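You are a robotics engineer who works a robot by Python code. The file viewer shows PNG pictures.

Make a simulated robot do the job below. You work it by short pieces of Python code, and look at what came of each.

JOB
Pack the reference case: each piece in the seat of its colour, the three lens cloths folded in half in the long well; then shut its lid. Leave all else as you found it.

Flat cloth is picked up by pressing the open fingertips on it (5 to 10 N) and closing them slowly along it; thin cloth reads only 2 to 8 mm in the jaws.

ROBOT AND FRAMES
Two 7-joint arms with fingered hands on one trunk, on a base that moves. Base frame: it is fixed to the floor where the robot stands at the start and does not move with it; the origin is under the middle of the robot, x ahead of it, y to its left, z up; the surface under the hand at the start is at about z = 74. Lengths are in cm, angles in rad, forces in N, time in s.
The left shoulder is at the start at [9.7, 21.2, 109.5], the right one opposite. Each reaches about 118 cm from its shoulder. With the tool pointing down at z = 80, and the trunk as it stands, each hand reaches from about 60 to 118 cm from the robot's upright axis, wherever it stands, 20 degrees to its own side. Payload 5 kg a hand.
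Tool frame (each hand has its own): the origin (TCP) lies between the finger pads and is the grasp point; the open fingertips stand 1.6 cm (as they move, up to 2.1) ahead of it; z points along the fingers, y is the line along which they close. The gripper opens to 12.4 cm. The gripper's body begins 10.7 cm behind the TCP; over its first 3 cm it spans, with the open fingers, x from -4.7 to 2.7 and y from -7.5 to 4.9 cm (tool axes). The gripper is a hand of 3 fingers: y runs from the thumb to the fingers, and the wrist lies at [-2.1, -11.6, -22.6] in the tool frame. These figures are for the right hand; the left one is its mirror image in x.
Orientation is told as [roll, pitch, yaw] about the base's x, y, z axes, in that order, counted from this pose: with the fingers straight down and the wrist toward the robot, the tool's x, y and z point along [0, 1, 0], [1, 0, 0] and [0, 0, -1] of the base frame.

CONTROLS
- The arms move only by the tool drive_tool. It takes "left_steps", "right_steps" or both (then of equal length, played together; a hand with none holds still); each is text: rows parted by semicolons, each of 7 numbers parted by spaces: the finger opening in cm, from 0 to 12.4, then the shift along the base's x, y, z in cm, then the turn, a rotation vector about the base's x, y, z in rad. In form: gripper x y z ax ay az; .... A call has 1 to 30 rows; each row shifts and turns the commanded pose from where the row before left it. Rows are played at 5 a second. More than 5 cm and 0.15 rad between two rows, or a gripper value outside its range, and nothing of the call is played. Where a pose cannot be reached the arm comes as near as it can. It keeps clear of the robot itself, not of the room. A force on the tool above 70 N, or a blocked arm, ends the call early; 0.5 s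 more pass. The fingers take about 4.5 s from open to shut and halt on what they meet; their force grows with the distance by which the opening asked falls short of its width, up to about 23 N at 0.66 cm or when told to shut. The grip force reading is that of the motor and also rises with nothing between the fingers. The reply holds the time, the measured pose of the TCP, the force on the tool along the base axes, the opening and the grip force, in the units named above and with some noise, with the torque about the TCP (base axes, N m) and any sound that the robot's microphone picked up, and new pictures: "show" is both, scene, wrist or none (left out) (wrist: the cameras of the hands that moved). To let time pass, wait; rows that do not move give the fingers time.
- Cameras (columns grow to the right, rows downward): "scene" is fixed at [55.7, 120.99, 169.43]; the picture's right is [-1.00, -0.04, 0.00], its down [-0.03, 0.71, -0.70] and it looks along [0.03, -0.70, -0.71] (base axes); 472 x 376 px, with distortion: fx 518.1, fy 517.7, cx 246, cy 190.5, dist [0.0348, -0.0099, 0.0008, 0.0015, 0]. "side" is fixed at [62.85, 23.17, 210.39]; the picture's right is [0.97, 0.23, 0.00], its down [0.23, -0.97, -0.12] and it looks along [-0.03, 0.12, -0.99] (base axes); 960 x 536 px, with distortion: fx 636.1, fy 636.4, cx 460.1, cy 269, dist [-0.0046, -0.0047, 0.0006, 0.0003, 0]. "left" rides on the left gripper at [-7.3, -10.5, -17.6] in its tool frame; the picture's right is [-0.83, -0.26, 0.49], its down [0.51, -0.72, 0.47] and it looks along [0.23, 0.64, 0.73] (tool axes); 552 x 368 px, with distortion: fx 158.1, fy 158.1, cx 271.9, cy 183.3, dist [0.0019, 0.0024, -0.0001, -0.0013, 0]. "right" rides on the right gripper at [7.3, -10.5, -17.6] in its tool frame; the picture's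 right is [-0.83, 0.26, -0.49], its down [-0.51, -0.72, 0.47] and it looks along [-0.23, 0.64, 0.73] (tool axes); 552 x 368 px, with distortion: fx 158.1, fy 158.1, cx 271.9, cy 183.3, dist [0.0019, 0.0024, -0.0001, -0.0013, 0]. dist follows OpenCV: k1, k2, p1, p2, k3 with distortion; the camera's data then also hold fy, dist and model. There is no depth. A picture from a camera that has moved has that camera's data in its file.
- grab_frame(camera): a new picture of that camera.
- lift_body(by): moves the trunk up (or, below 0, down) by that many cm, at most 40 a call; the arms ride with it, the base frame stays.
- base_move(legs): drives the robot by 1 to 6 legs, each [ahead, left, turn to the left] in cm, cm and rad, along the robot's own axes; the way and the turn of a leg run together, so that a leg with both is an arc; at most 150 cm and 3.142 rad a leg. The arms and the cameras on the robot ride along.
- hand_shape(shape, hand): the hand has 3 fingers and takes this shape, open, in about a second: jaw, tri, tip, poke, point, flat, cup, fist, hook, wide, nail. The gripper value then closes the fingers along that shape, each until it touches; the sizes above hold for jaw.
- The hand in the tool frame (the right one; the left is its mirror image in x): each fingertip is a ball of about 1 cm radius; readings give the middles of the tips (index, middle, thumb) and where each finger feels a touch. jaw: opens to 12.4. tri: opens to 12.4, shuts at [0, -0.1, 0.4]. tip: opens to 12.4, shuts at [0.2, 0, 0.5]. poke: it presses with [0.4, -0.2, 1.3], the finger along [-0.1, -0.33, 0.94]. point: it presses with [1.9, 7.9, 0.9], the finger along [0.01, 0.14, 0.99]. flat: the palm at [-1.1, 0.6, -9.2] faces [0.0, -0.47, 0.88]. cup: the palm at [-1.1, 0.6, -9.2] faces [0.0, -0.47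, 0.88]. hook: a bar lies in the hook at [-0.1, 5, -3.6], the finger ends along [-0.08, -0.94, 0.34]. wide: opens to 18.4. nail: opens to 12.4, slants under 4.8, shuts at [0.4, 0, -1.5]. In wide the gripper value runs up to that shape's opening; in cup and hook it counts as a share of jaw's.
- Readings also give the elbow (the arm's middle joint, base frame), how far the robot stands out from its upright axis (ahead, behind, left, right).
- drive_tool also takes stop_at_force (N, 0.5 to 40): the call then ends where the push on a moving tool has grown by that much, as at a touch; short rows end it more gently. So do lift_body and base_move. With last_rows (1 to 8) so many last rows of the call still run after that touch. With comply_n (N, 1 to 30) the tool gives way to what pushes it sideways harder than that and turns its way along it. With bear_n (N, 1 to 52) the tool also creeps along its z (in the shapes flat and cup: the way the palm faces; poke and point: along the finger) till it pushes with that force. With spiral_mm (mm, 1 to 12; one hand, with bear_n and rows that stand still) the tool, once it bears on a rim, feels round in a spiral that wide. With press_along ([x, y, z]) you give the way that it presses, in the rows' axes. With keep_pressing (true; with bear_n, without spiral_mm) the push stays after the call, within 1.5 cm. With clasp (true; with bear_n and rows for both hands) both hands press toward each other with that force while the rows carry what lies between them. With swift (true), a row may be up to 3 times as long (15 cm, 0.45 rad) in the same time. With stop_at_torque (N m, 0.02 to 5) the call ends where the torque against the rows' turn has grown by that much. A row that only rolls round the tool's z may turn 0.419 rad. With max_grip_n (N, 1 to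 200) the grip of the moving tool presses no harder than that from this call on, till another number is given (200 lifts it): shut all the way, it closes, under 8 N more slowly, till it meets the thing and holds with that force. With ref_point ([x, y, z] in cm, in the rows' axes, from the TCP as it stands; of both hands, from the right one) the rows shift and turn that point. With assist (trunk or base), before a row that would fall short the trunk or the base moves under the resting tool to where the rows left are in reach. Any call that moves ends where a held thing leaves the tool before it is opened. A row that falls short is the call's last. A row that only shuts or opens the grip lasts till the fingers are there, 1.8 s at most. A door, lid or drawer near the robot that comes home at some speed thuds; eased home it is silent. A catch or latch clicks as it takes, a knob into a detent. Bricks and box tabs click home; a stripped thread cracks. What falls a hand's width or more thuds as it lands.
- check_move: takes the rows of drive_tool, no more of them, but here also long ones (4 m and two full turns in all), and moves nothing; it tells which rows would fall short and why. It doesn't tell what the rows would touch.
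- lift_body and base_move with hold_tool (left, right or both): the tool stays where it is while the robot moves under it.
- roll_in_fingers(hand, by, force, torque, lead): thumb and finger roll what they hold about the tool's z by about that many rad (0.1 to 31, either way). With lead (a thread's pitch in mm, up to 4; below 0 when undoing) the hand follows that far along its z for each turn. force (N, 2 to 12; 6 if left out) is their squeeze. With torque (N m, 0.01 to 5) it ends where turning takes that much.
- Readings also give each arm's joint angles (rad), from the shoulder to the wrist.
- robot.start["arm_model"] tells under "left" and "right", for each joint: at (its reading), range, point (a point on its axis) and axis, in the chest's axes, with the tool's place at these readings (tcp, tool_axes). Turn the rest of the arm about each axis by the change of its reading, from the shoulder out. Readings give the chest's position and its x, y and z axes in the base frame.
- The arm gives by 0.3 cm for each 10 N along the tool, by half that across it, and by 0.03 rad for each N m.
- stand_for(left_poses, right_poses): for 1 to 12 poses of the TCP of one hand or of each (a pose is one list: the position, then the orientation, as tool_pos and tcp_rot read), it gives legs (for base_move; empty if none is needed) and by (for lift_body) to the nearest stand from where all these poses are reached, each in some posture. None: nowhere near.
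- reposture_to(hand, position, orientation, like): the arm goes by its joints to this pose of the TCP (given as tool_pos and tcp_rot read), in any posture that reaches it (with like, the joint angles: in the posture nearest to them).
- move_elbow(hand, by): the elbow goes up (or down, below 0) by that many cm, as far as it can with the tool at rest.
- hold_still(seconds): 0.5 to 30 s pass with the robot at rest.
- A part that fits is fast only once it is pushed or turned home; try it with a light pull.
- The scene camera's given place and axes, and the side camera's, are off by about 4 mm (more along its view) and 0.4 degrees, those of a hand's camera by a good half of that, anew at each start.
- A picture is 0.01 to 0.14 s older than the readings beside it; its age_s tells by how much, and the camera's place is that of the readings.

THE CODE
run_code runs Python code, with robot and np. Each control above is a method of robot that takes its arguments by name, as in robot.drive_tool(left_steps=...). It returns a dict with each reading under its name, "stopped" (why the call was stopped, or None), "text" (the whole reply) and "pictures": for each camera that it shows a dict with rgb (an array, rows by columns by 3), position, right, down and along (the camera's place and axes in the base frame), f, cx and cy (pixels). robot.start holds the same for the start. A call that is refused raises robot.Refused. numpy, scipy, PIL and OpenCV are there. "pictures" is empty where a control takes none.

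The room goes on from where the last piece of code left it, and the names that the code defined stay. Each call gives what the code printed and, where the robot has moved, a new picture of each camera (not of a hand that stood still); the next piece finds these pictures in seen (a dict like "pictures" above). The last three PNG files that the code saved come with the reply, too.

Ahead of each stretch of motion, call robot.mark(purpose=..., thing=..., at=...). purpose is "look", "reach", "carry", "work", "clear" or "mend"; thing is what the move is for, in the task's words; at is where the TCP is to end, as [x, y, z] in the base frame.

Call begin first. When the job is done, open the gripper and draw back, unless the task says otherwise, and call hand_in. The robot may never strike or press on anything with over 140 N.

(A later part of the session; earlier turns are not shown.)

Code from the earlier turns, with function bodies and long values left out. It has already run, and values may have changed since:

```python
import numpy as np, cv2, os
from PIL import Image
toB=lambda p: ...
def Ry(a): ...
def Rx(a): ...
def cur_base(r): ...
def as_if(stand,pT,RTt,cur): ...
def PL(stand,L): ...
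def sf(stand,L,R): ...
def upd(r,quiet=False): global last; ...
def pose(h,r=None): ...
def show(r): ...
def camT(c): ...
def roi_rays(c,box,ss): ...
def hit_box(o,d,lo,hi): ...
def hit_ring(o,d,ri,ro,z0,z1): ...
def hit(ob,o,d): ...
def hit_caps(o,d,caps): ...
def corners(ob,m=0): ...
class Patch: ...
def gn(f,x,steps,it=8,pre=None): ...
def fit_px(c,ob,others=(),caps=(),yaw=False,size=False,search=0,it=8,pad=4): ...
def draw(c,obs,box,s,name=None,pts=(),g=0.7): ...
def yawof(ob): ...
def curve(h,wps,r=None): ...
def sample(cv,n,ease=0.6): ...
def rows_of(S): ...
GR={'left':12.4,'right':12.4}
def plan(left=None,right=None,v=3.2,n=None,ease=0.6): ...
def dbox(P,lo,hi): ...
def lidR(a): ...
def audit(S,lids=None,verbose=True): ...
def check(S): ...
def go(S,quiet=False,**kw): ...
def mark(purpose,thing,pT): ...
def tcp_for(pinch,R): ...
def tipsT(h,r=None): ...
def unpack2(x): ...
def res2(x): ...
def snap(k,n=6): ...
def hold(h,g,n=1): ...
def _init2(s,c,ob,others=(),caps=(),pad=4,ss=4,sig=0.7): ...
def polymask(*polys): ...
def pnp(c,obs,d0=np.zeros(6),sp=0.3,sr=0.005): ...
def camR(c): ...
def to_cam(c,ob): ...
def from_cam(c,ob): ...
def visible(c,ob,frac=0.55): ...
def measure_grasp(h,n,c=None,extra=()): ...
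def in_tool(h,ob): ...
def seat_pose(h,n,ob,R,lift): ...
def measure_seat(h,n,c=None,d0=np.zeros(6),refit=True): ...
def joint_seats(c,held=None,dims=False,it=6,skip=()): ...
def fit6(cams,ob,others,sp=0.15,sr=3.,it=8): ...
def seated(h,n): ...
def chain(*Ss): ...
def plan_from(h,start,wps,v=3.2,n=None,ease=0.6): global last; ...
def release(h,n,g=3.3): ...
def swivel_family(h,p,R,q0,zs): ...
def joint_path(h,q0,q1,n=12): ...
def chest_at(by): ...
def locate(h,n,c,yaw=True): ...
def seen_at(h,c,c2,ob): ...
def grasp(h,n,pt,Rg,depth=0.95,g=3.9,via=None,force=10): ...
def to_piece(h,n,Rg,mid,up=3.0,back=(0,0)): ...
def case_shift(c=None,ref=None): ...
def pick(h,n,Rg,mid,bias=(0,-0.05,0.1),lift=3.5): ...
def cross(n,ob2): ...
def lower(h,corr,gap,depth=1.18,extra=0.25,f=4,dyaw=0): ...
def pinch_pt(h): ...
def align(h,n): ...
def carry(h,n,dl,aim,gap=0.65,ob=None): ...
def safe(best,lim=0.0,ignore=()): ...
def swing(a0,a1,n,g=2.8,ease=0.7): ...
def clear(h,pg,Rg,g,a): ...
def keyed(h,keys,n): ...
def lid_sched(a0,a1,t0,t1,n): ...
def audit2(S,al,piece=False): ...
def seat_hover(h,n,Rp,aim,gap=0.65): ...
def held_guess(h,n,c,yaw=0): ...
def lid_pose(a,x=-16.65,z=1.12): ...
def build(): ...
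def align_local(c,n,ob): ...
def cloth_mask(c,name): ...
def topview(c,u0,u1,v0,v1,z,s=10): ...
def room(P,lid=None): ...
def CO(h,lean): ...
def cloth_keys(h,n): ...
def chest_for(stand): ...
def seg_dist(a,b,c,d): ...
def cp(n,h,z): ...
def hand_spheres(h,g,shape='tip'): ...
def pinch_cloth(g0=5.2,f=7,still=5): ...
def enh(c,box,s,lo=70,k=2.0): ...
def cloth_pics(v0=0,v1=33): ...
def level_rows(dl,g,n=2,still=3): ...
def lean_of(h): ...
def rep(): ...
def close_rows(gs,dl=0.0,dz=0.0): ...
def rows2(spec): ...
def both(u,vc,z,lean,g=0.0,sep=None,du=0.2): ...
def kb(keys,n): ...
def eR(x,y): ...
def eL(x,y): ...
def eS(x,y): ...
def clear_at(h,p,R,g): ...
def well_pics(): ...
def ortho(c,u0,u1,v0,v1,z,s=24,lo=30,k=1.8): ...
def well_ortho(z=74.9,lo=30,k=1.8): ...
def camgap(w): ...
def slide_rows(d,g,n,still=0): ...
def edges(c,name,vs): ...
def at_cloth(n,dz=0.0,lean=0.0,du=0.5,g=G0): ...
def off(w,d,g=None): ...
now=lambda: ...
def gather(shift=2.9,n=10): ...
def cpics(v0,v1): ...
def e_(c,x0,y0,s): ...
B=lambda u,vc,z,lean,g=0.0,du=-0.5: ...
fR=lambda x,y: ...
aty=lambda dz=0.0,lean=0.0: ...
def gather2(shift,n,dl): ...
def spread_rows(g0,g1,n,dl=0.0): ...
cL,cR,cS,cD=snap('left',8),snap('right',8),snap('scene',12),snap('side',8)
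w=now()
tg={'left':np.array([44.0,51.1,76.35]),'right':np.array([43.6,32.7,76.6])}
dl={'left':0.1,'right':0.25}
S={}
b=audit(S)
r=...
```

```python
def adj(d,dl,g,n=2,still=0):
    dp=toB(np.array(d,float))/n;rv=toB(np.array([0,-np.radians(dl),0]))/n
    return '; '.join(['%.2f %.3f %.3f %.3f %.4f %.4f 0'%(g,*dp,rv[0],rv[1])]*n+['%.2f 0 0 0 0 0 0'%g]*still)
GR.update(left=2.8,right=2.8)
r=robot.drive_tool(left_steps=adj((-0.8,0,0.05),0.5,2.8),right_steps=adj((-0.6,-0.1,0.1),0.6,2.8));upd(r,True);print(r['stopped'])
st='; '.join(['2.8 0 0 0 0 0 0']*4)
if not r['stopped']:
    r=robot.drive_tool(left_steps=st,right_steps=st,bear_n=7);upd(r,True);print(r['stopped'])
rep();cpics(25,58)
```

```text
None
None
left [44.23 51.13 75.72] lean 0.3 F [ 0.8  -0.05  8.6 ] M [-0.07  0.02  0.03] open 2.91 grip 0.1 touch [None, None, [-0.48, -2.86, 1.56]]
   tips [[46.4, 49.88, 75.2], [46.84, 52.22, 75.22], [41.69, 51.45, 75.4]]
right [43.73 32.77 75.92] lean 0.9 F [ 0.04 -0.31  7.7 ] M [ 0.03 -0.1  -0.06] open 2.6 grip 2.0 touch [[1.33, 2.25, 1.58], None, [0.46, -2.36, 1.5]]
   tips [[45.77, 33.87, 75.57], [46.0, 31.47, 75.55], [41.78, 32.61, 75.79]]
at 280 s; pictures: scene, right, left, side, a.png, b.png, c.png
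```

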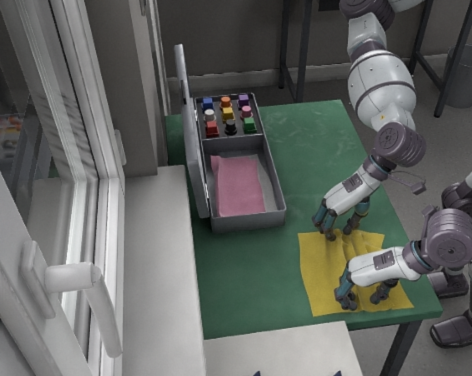

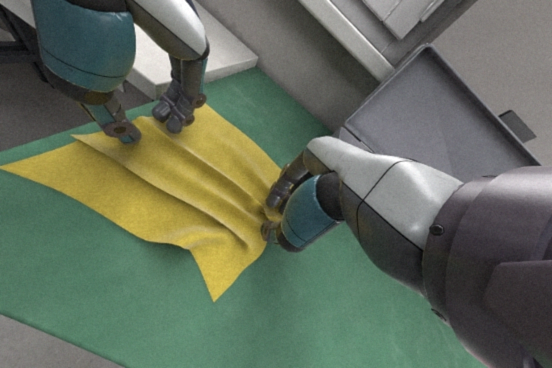

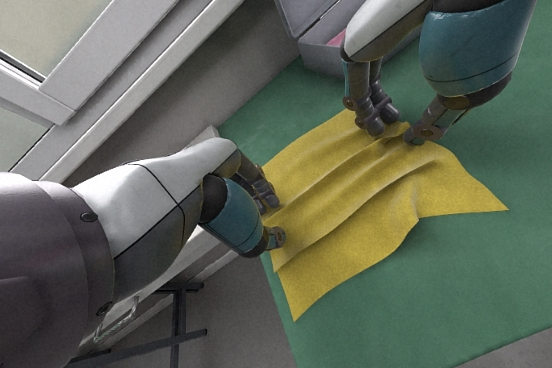

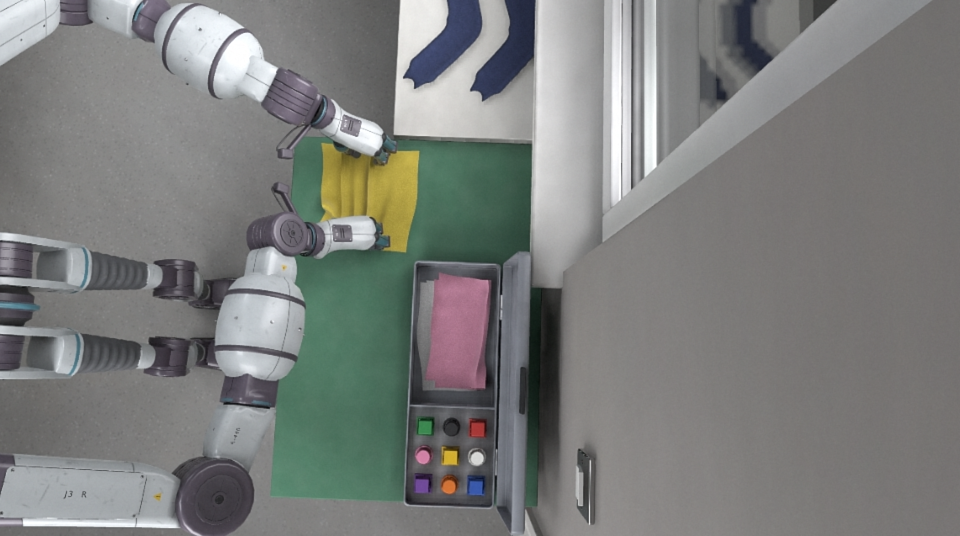

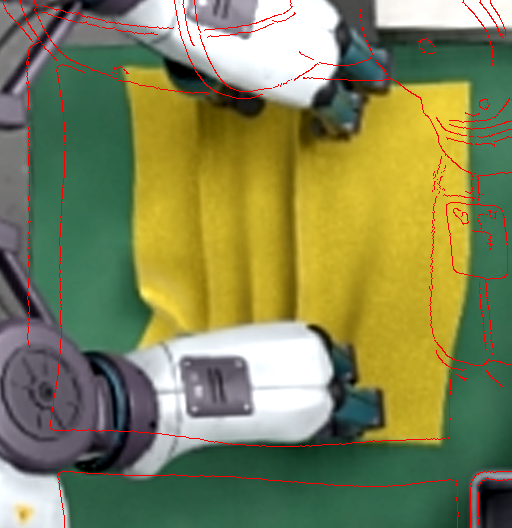

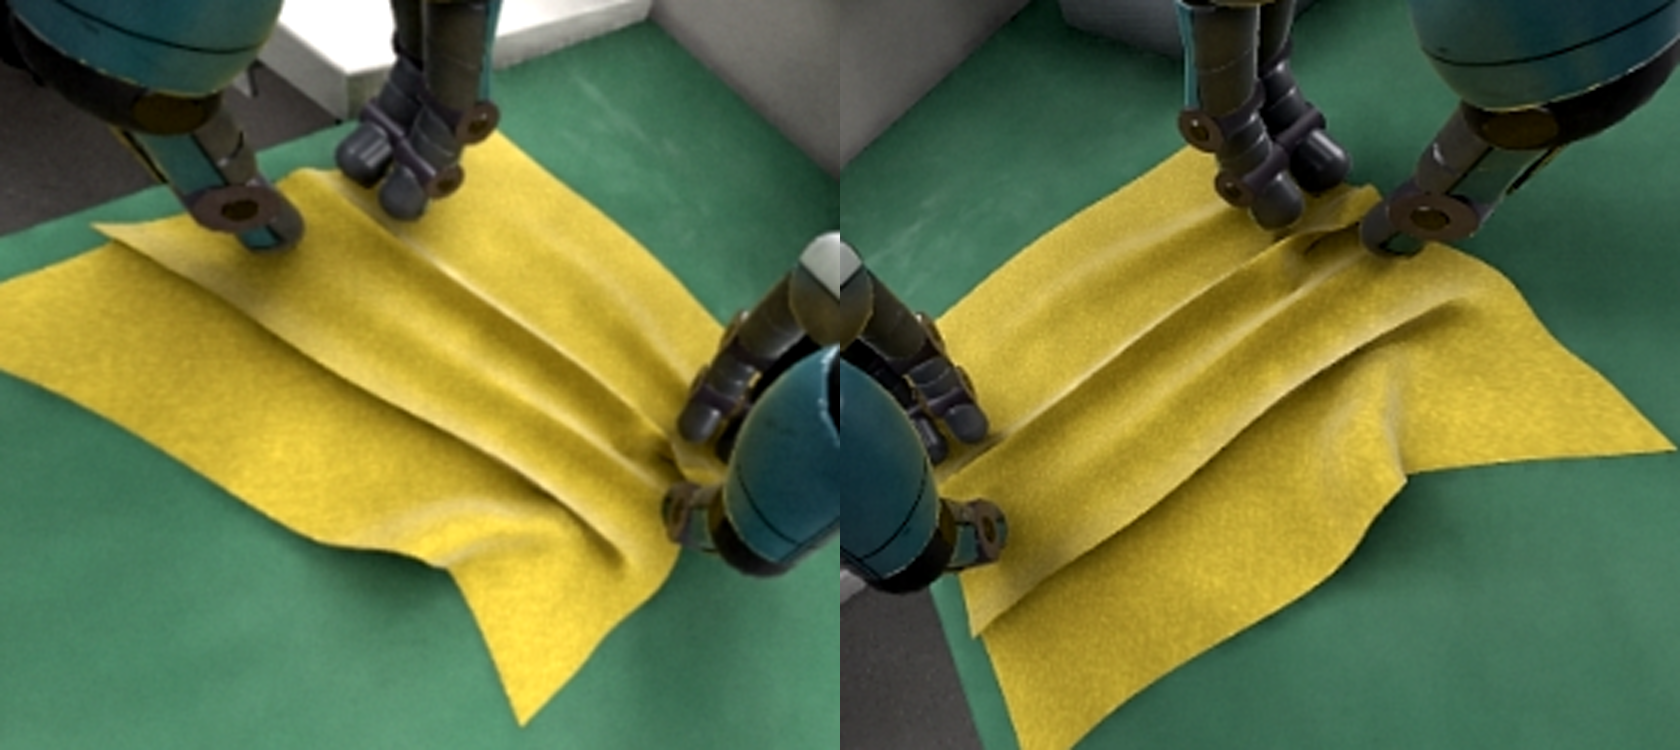

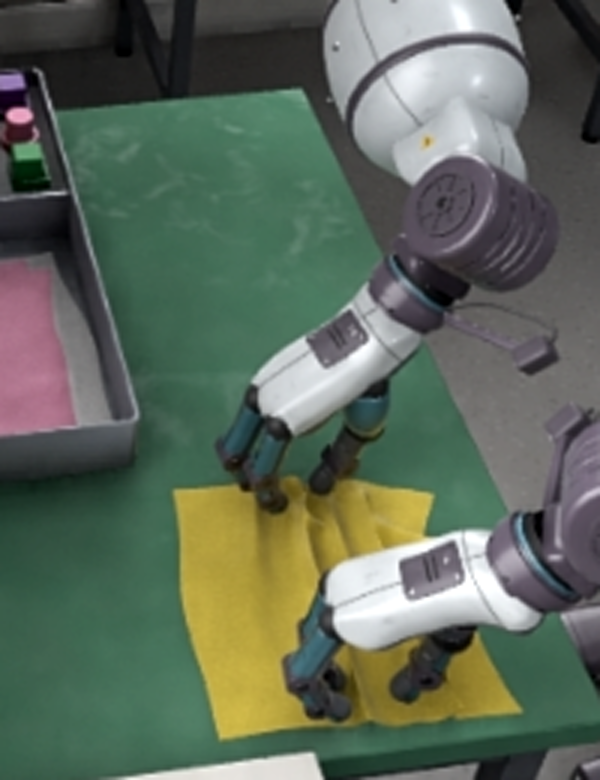

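```python
mark('work','yellow lens cloth',pose('left')[0]+[0.9,0,0])
gather2(0.9,6,{'left':0.3,'right':0.5});cpics(25,58)
cL,cR=snap('left',8),snap('right',8)
Image.fromarray(np.hstack([enh(cR,(100,90,200,180),8,20,1.3),enh(cL,(350,95,450,185),8,10,1.5)])).save('c.png')
```

```text
stopped in row 9 (right hand): the held thing left the tool; the commanded pose is now the measured one
left [45.09 51.16 75.64] lean 0.5 F [-0.71  0.04  1.3 ] M [ 0.03  0.08 -0.01] open 0.42 grip 7.3 touch [None, None, [-0.53, -1.28, 1.5]]
   tips [[46.32, 50.04, 75.2], [45.58, 52.55, 75.28], [44.18, 51.1, 75.39]]
right [44.61 32.8  75.87] lean 0.9 F [-0.34  0.37  0.4 ] M [-0.06 -0.01 -0.04] open 1.57 grip 6.6 touch [[1.33, 2.25, 1.58], None, [0.46, -2.36, 1.5]]
   tips [[45.78, 33.78, 75.65], [46.32, 31.47, 75.45], [43.42, 32.59, 75.69]]
at 283 s; pictures: scene, right, left, side, a.png, b.png, c.png
```

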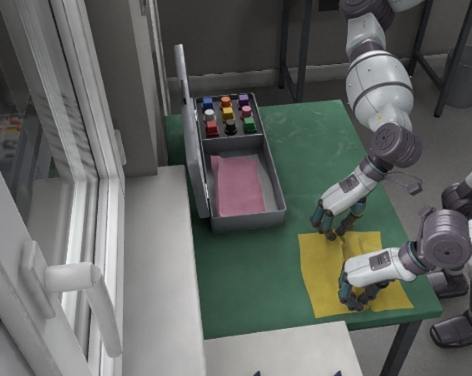

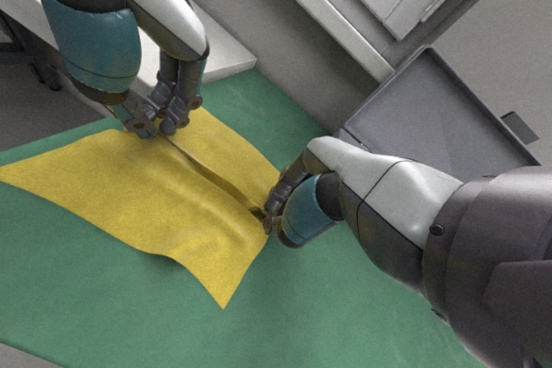

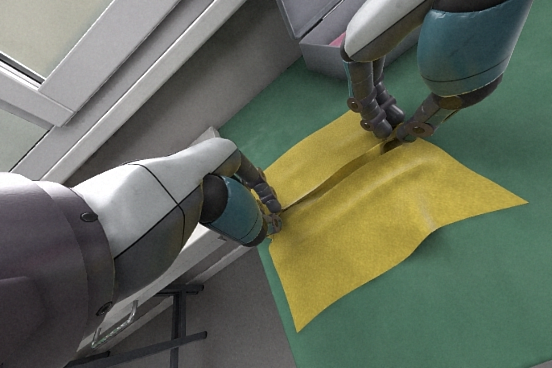

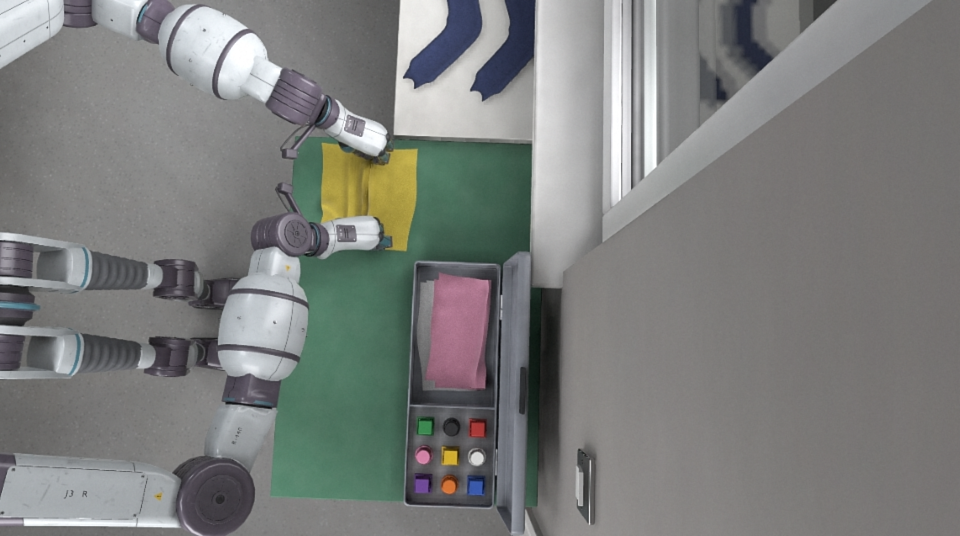

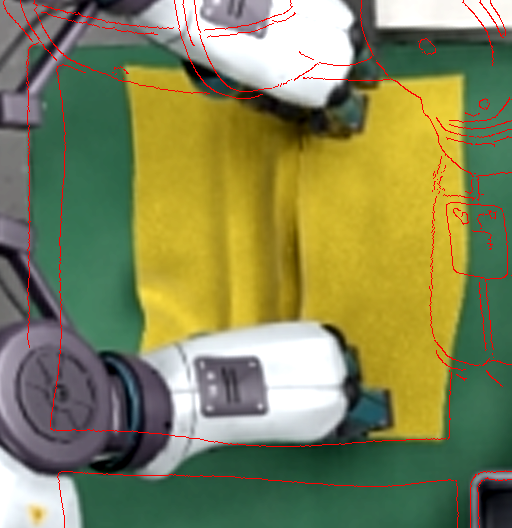

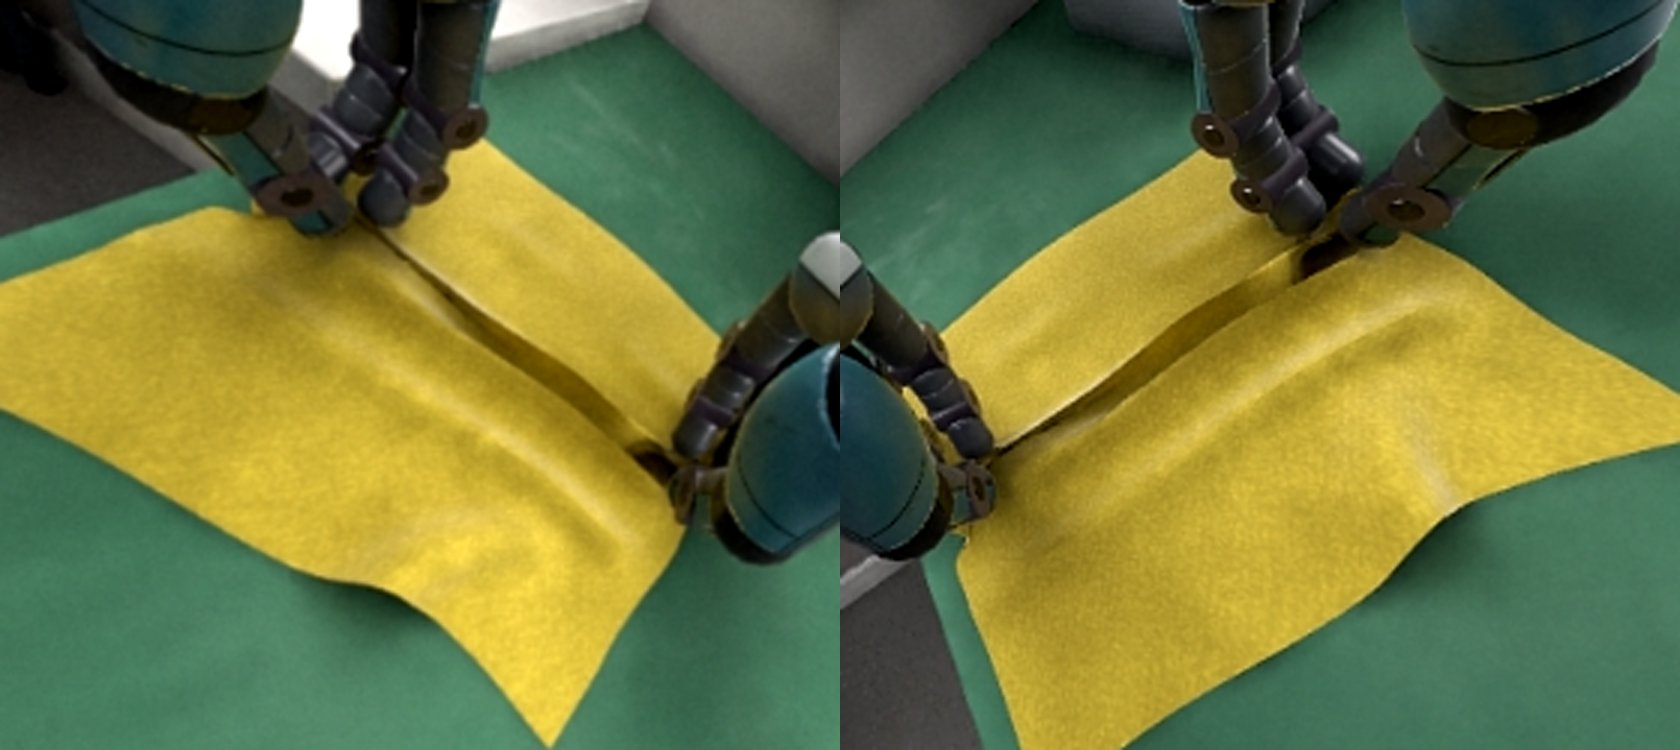

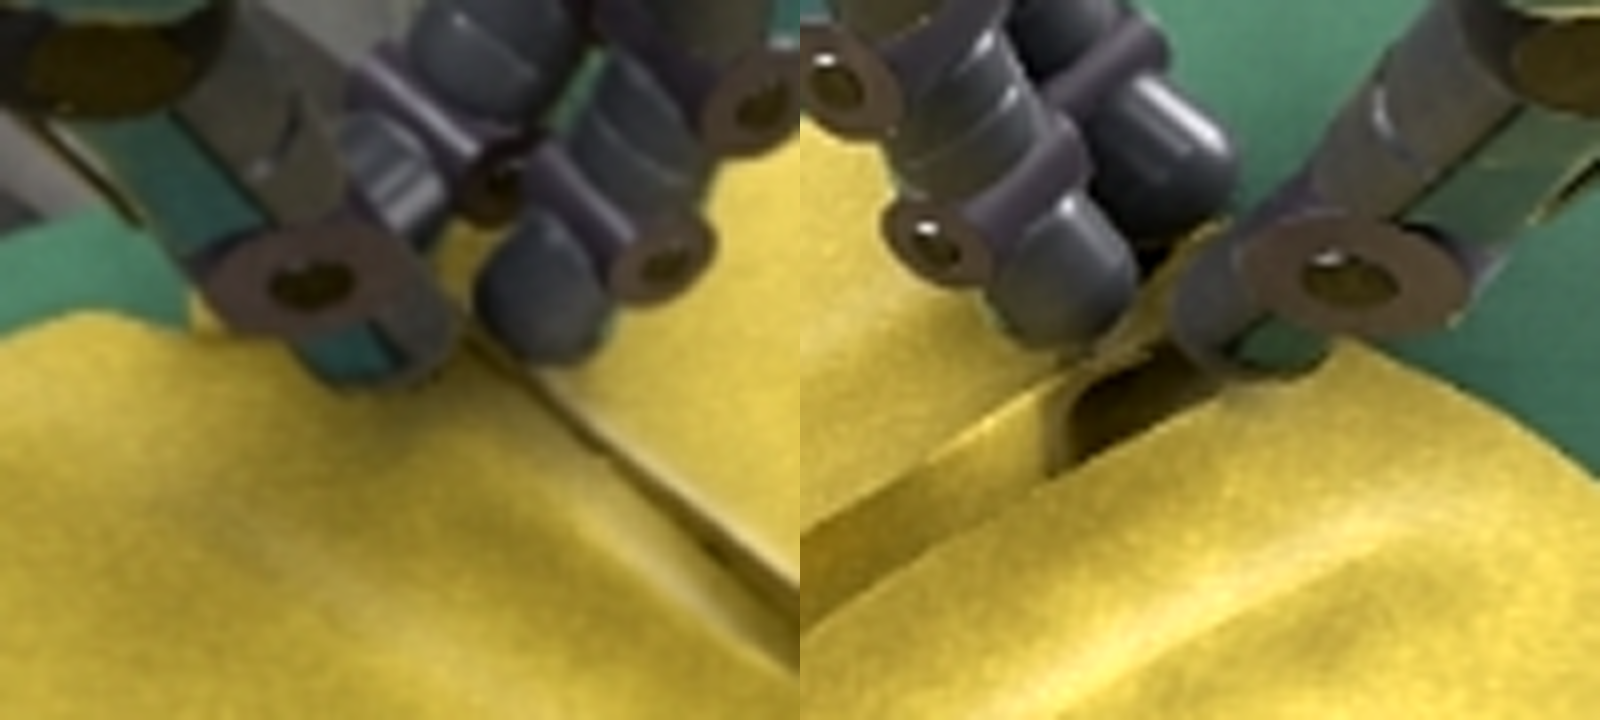

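```python
rows='; '.join(['0 0 0 -0.04 0 0 0']*7)
r=robot.drive_tool(left_steps=rows,right_steps=rows,bear_n=5,max_grip_n=10);upd(r,True);print(r['stopped']);rep();cpics(25,58)
cL,cR=snap('left',8),snap('right',8)
Image.fromarray(np.hstack([enh(cR,(100,90,200,180),8,20,1.3),enh(cL,(350,95,450,185),8,10,1.5)])).save('c.png')
```

```text
None
left [45.06 51.16 75.62] lean 0.7 F [0.43 1.14 6.6 ] M [ 0.07  0.12 -0.01] open 0.22 grip 10.2 touch [None, None, [-0.54, -1.11, 1.44]]
   tips [[46.23, 50.15, 75.3], [45.44, 52.58, 75.22], [44.3, 51.09, 75.48]]
right [44.62 32.83 75.85] lean 1.3 F [ 1.71 -1.15  6.8 ] M [ 0.06 -0.21 -0.07] open 1.03 grip 10.4 touch [[1.26, 1.07, 1.49], None, None]
   tips [[45.57, 33.79, 75.54], [45.98, 31.37, 75.53], [43.79, 32.88, 75.7]]
at 285 s; pictures: scene, right, side, a.png, b.png, c.png
```

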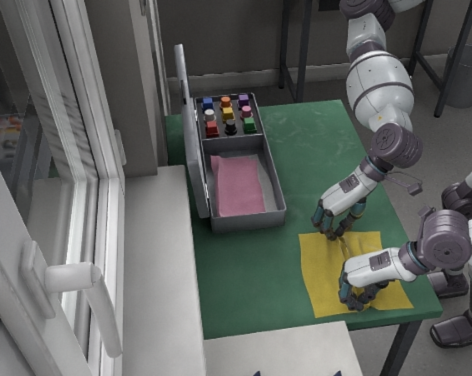

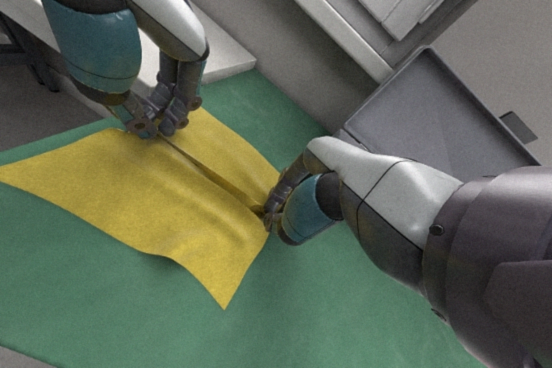

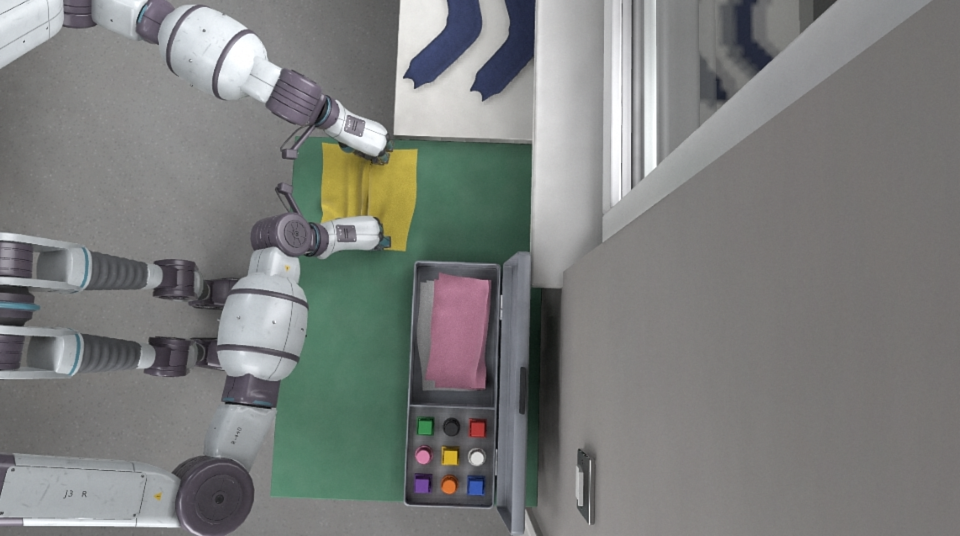

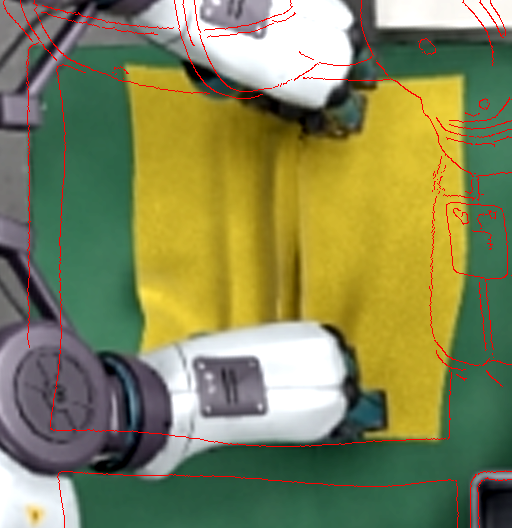

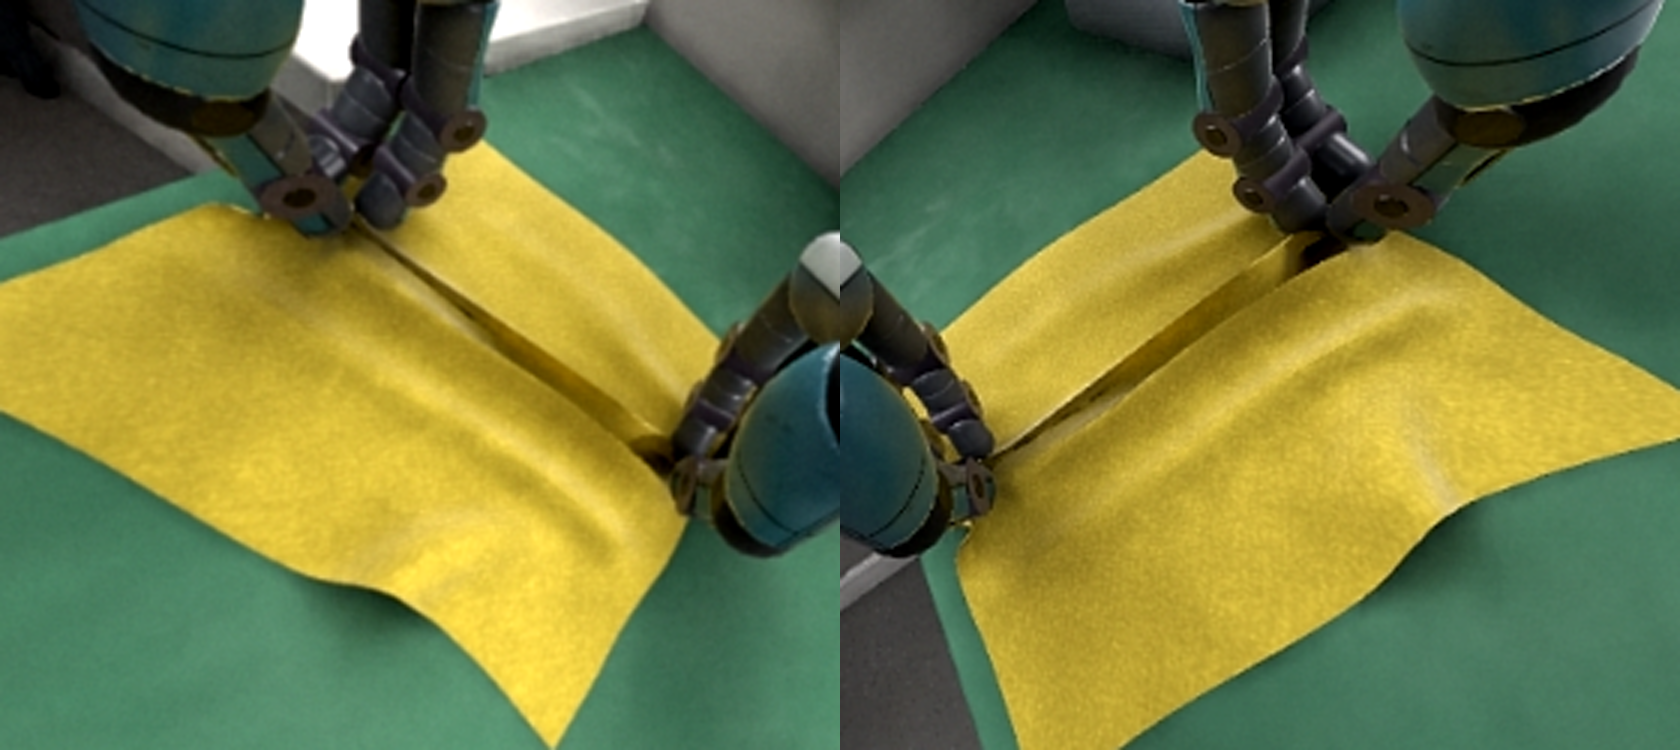

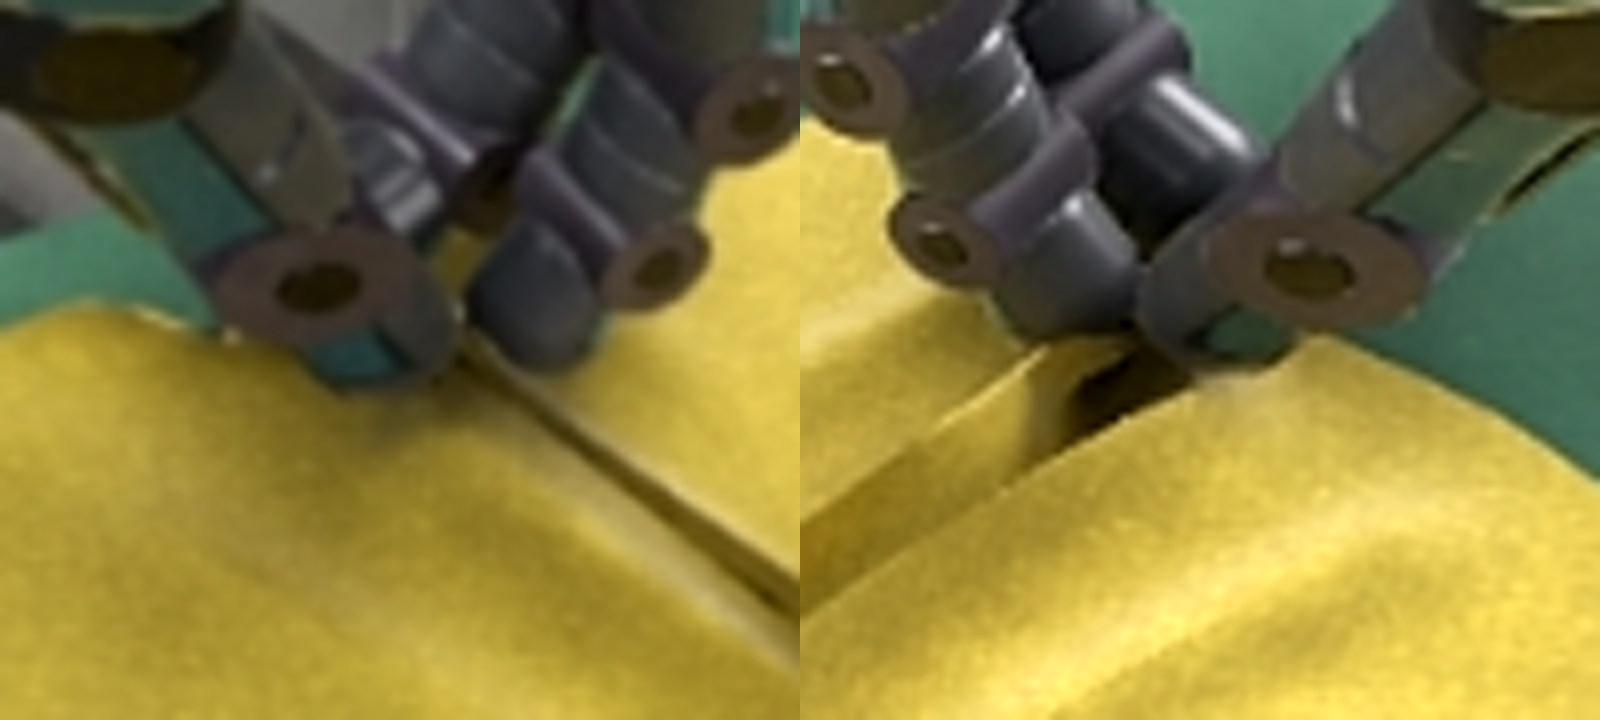

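```python
w=now();SEP=w['left'][0][1]-w['right'][0][1];print(SEP)
S=kb([(2,off(w,(0,0,0.4))),(4,off(w,(0,0,1.4))),(6,off(w,(0,0,3.3)))],6)
mark('carry','yellow lens cloth',[68.8,22.4,79.8])
r=go(S,True);print(r['stopped']);rep();cpics(25,58)
Image.fromarray(enh(snap('scene',8),(290,190,440,325),6,15,1.3)).save('c.png')
```

```text
18.33524961005793
None
left [45.05 51.14 78.7 ] lean 0.6 F [ 0.73 -0.45  0.  ] M [0.04 0.14 0.  ] open 0.2 grip 10.1 touch [None, None, [-0.54, -1.11, 1.44]]
   tips [[46.23, 50.13, 78.38], [45.44, 52.56, 78.3], [44.3, 51.07, 78.56]]
right [44.5  32.83 78.83] lean 1.1 F [-0.73  0.45  0.6 ] M [-0.05 -0.05 -0.04] open 0.55 grip 9.9 touch [[1.26, 1.07, 1.49], None, None]
   tips [[45.36, 33.76, 78.43], [45.67, 31.4, 78.35], [43.85, 32.76, 78.59]]
at 287 s; pictures: scene, right, left, side, a.png, b.png, c.png
```

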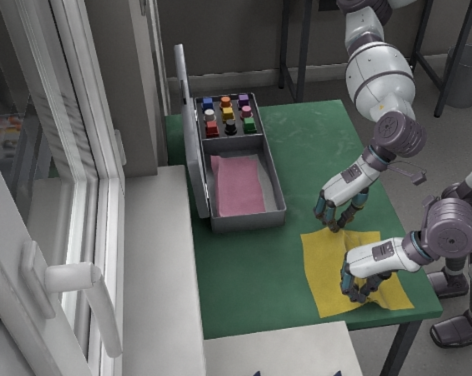

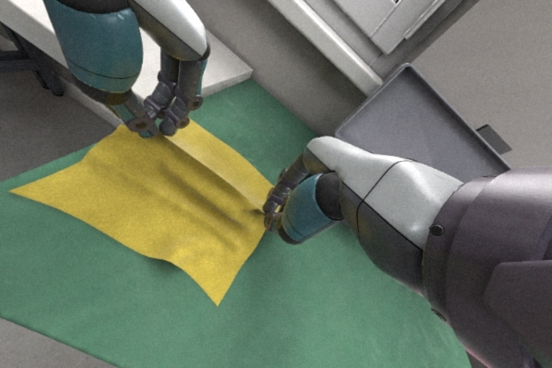

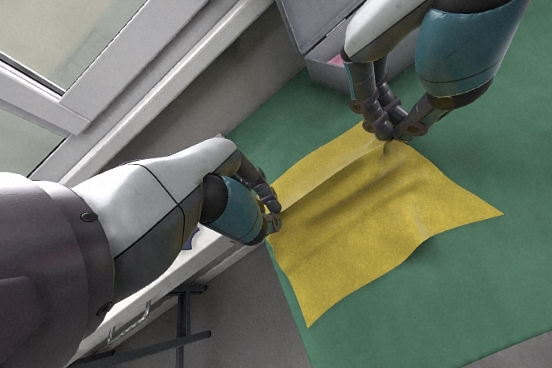

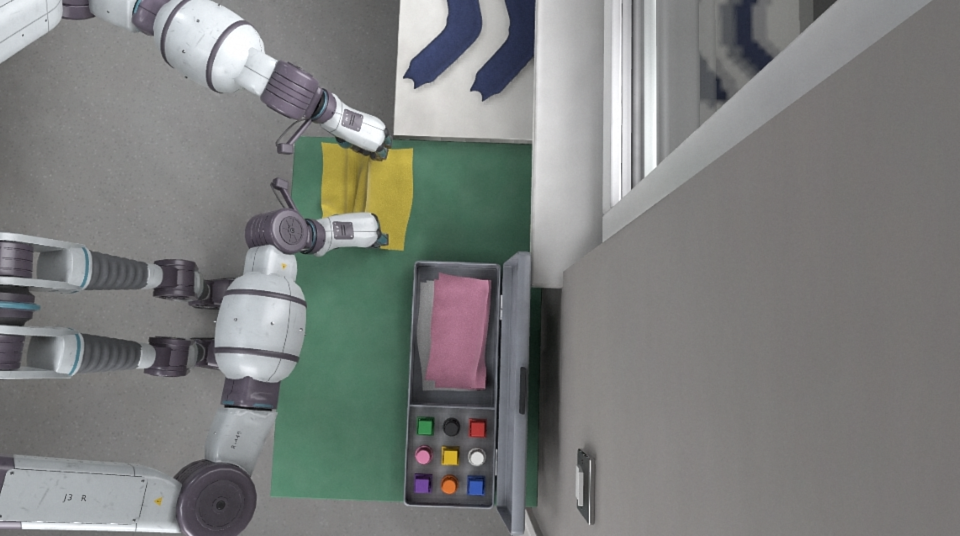

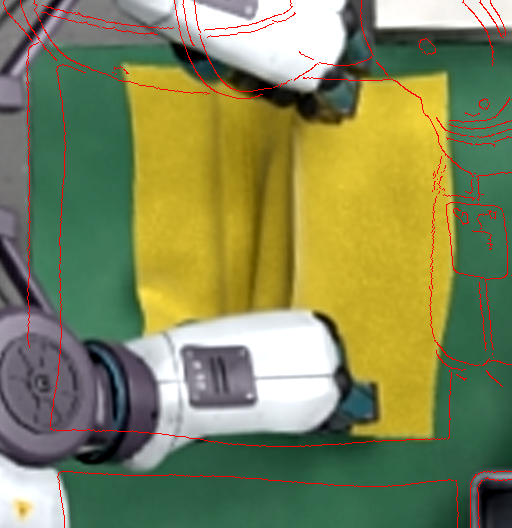

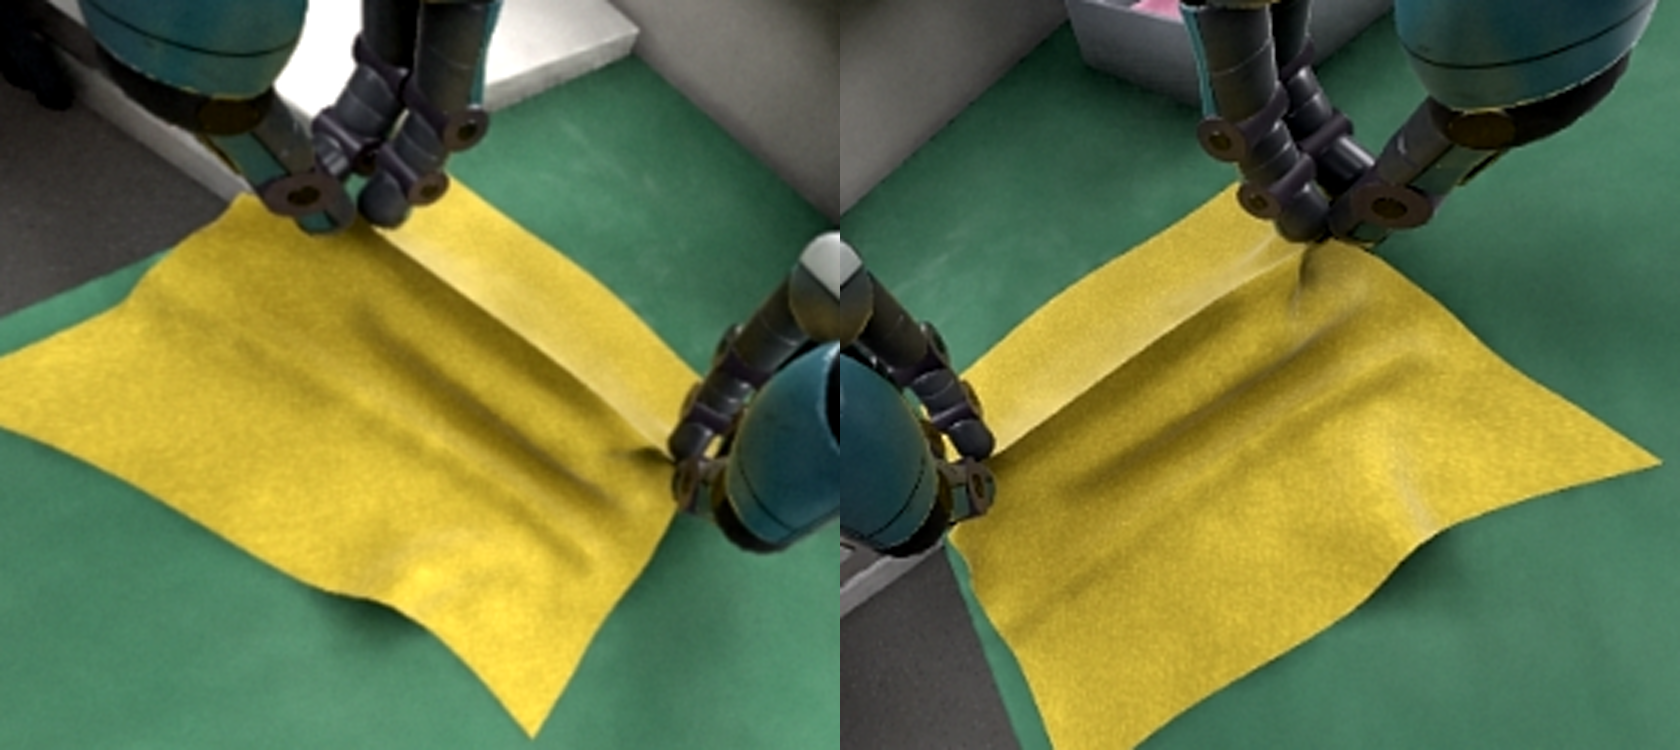

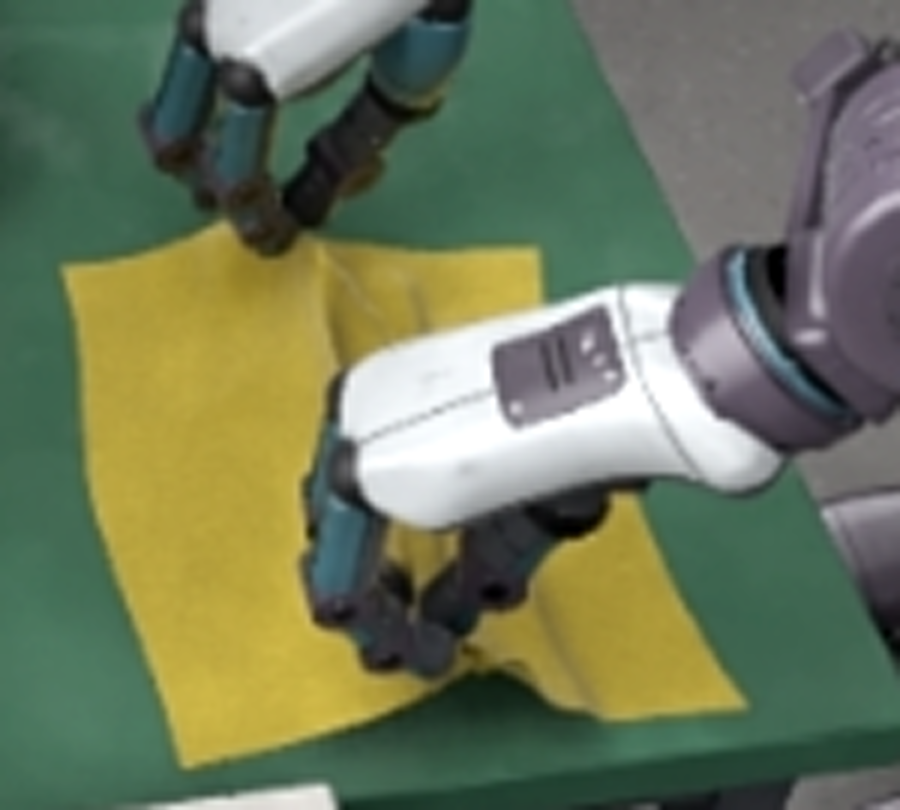

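```python
w=now();SEP=w['left'][0][1]-w['right'][0][1];vc0=(w['left'][0][1]+w['right'][0][1])/2;print(SEP,vc0)
B=lambda u,vc,z,lean,g=0.0,du=0.0: both(u,vc,z,lean,g,du=du)
S=kb([(5,B(44.6,vc0-0.2,86.0,2,du=0.2)),(10,B(45.5,vc0-3,94.0,6)),(13,B(47.0,33.0,96.5,9))],13)
print([rows_of(L)[1] for L in S.values()]);b=audit(S)
if safe(b):
    r=go(S,True);print(r['stopped']);rep()
    cL,cR,cS,cD=snap('left',6),snap('right',6),snap('scene',10),snap('side',6)
    Image.fromarray(enh(cS,(270,110,410,290),5,20,1.3)).save('a.png')
    Image.fromarray(enh(cR,(40,60,320,310),3,30,1.4)).save('b.png');Image.fromarray(enh(cL,(230,60,510,310),3,25,1.4)).save('c.png')
```

```text
18.312281205194445 41.98634538332334
[np.True_, np.True_]
left 13 rows; ik err 0.00 end q [ 0.45  0.88 -0.37  2.2   0.5  -1.22  0.59] end elbow [ -1.26  72.08 105.12] min elbow z 105 {'table': (3.1, 0, 17), 'nb': (4.4, 0, 17)}
right 13 rows; ik err 0.00 end q [ 1.38  0.46 -1.54  2.05  0.36 -1.52  1.45] end elbow [ 29.81 -24.11 117.15] min elbow z 109 {'table': (3.2, 0, 17)}
None
left [46.98 42.24 96.44] lean 8.8 F [ 0.35 -0.27  0.  ] M [ 0.01  0.07 -0.03] open 0.2 grip 9.6 touch [None, None, [-0.54, -1.11, 1.44]]
   tips [[48.2, 41.23, 96.29], [47.42, 43.66, 96.1], [46.25, 42.16, 96.2]]
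right [47.04 23.89 96.62] lean 8.7 F [-0.22  0.45  0.5 ] M [-0.06  0.02 -0.03] open 0.55 grip 9.9 touch [[1.26, 1.07, 1.49], None, None]
   tips [[47.86, 24.97, 96.31], [48.22, 22.43, 96.44], [46.4, 23.74, 96.37]]
at 291 s; pictures: scene, right, left, side, a.png, b.png, c.png
```

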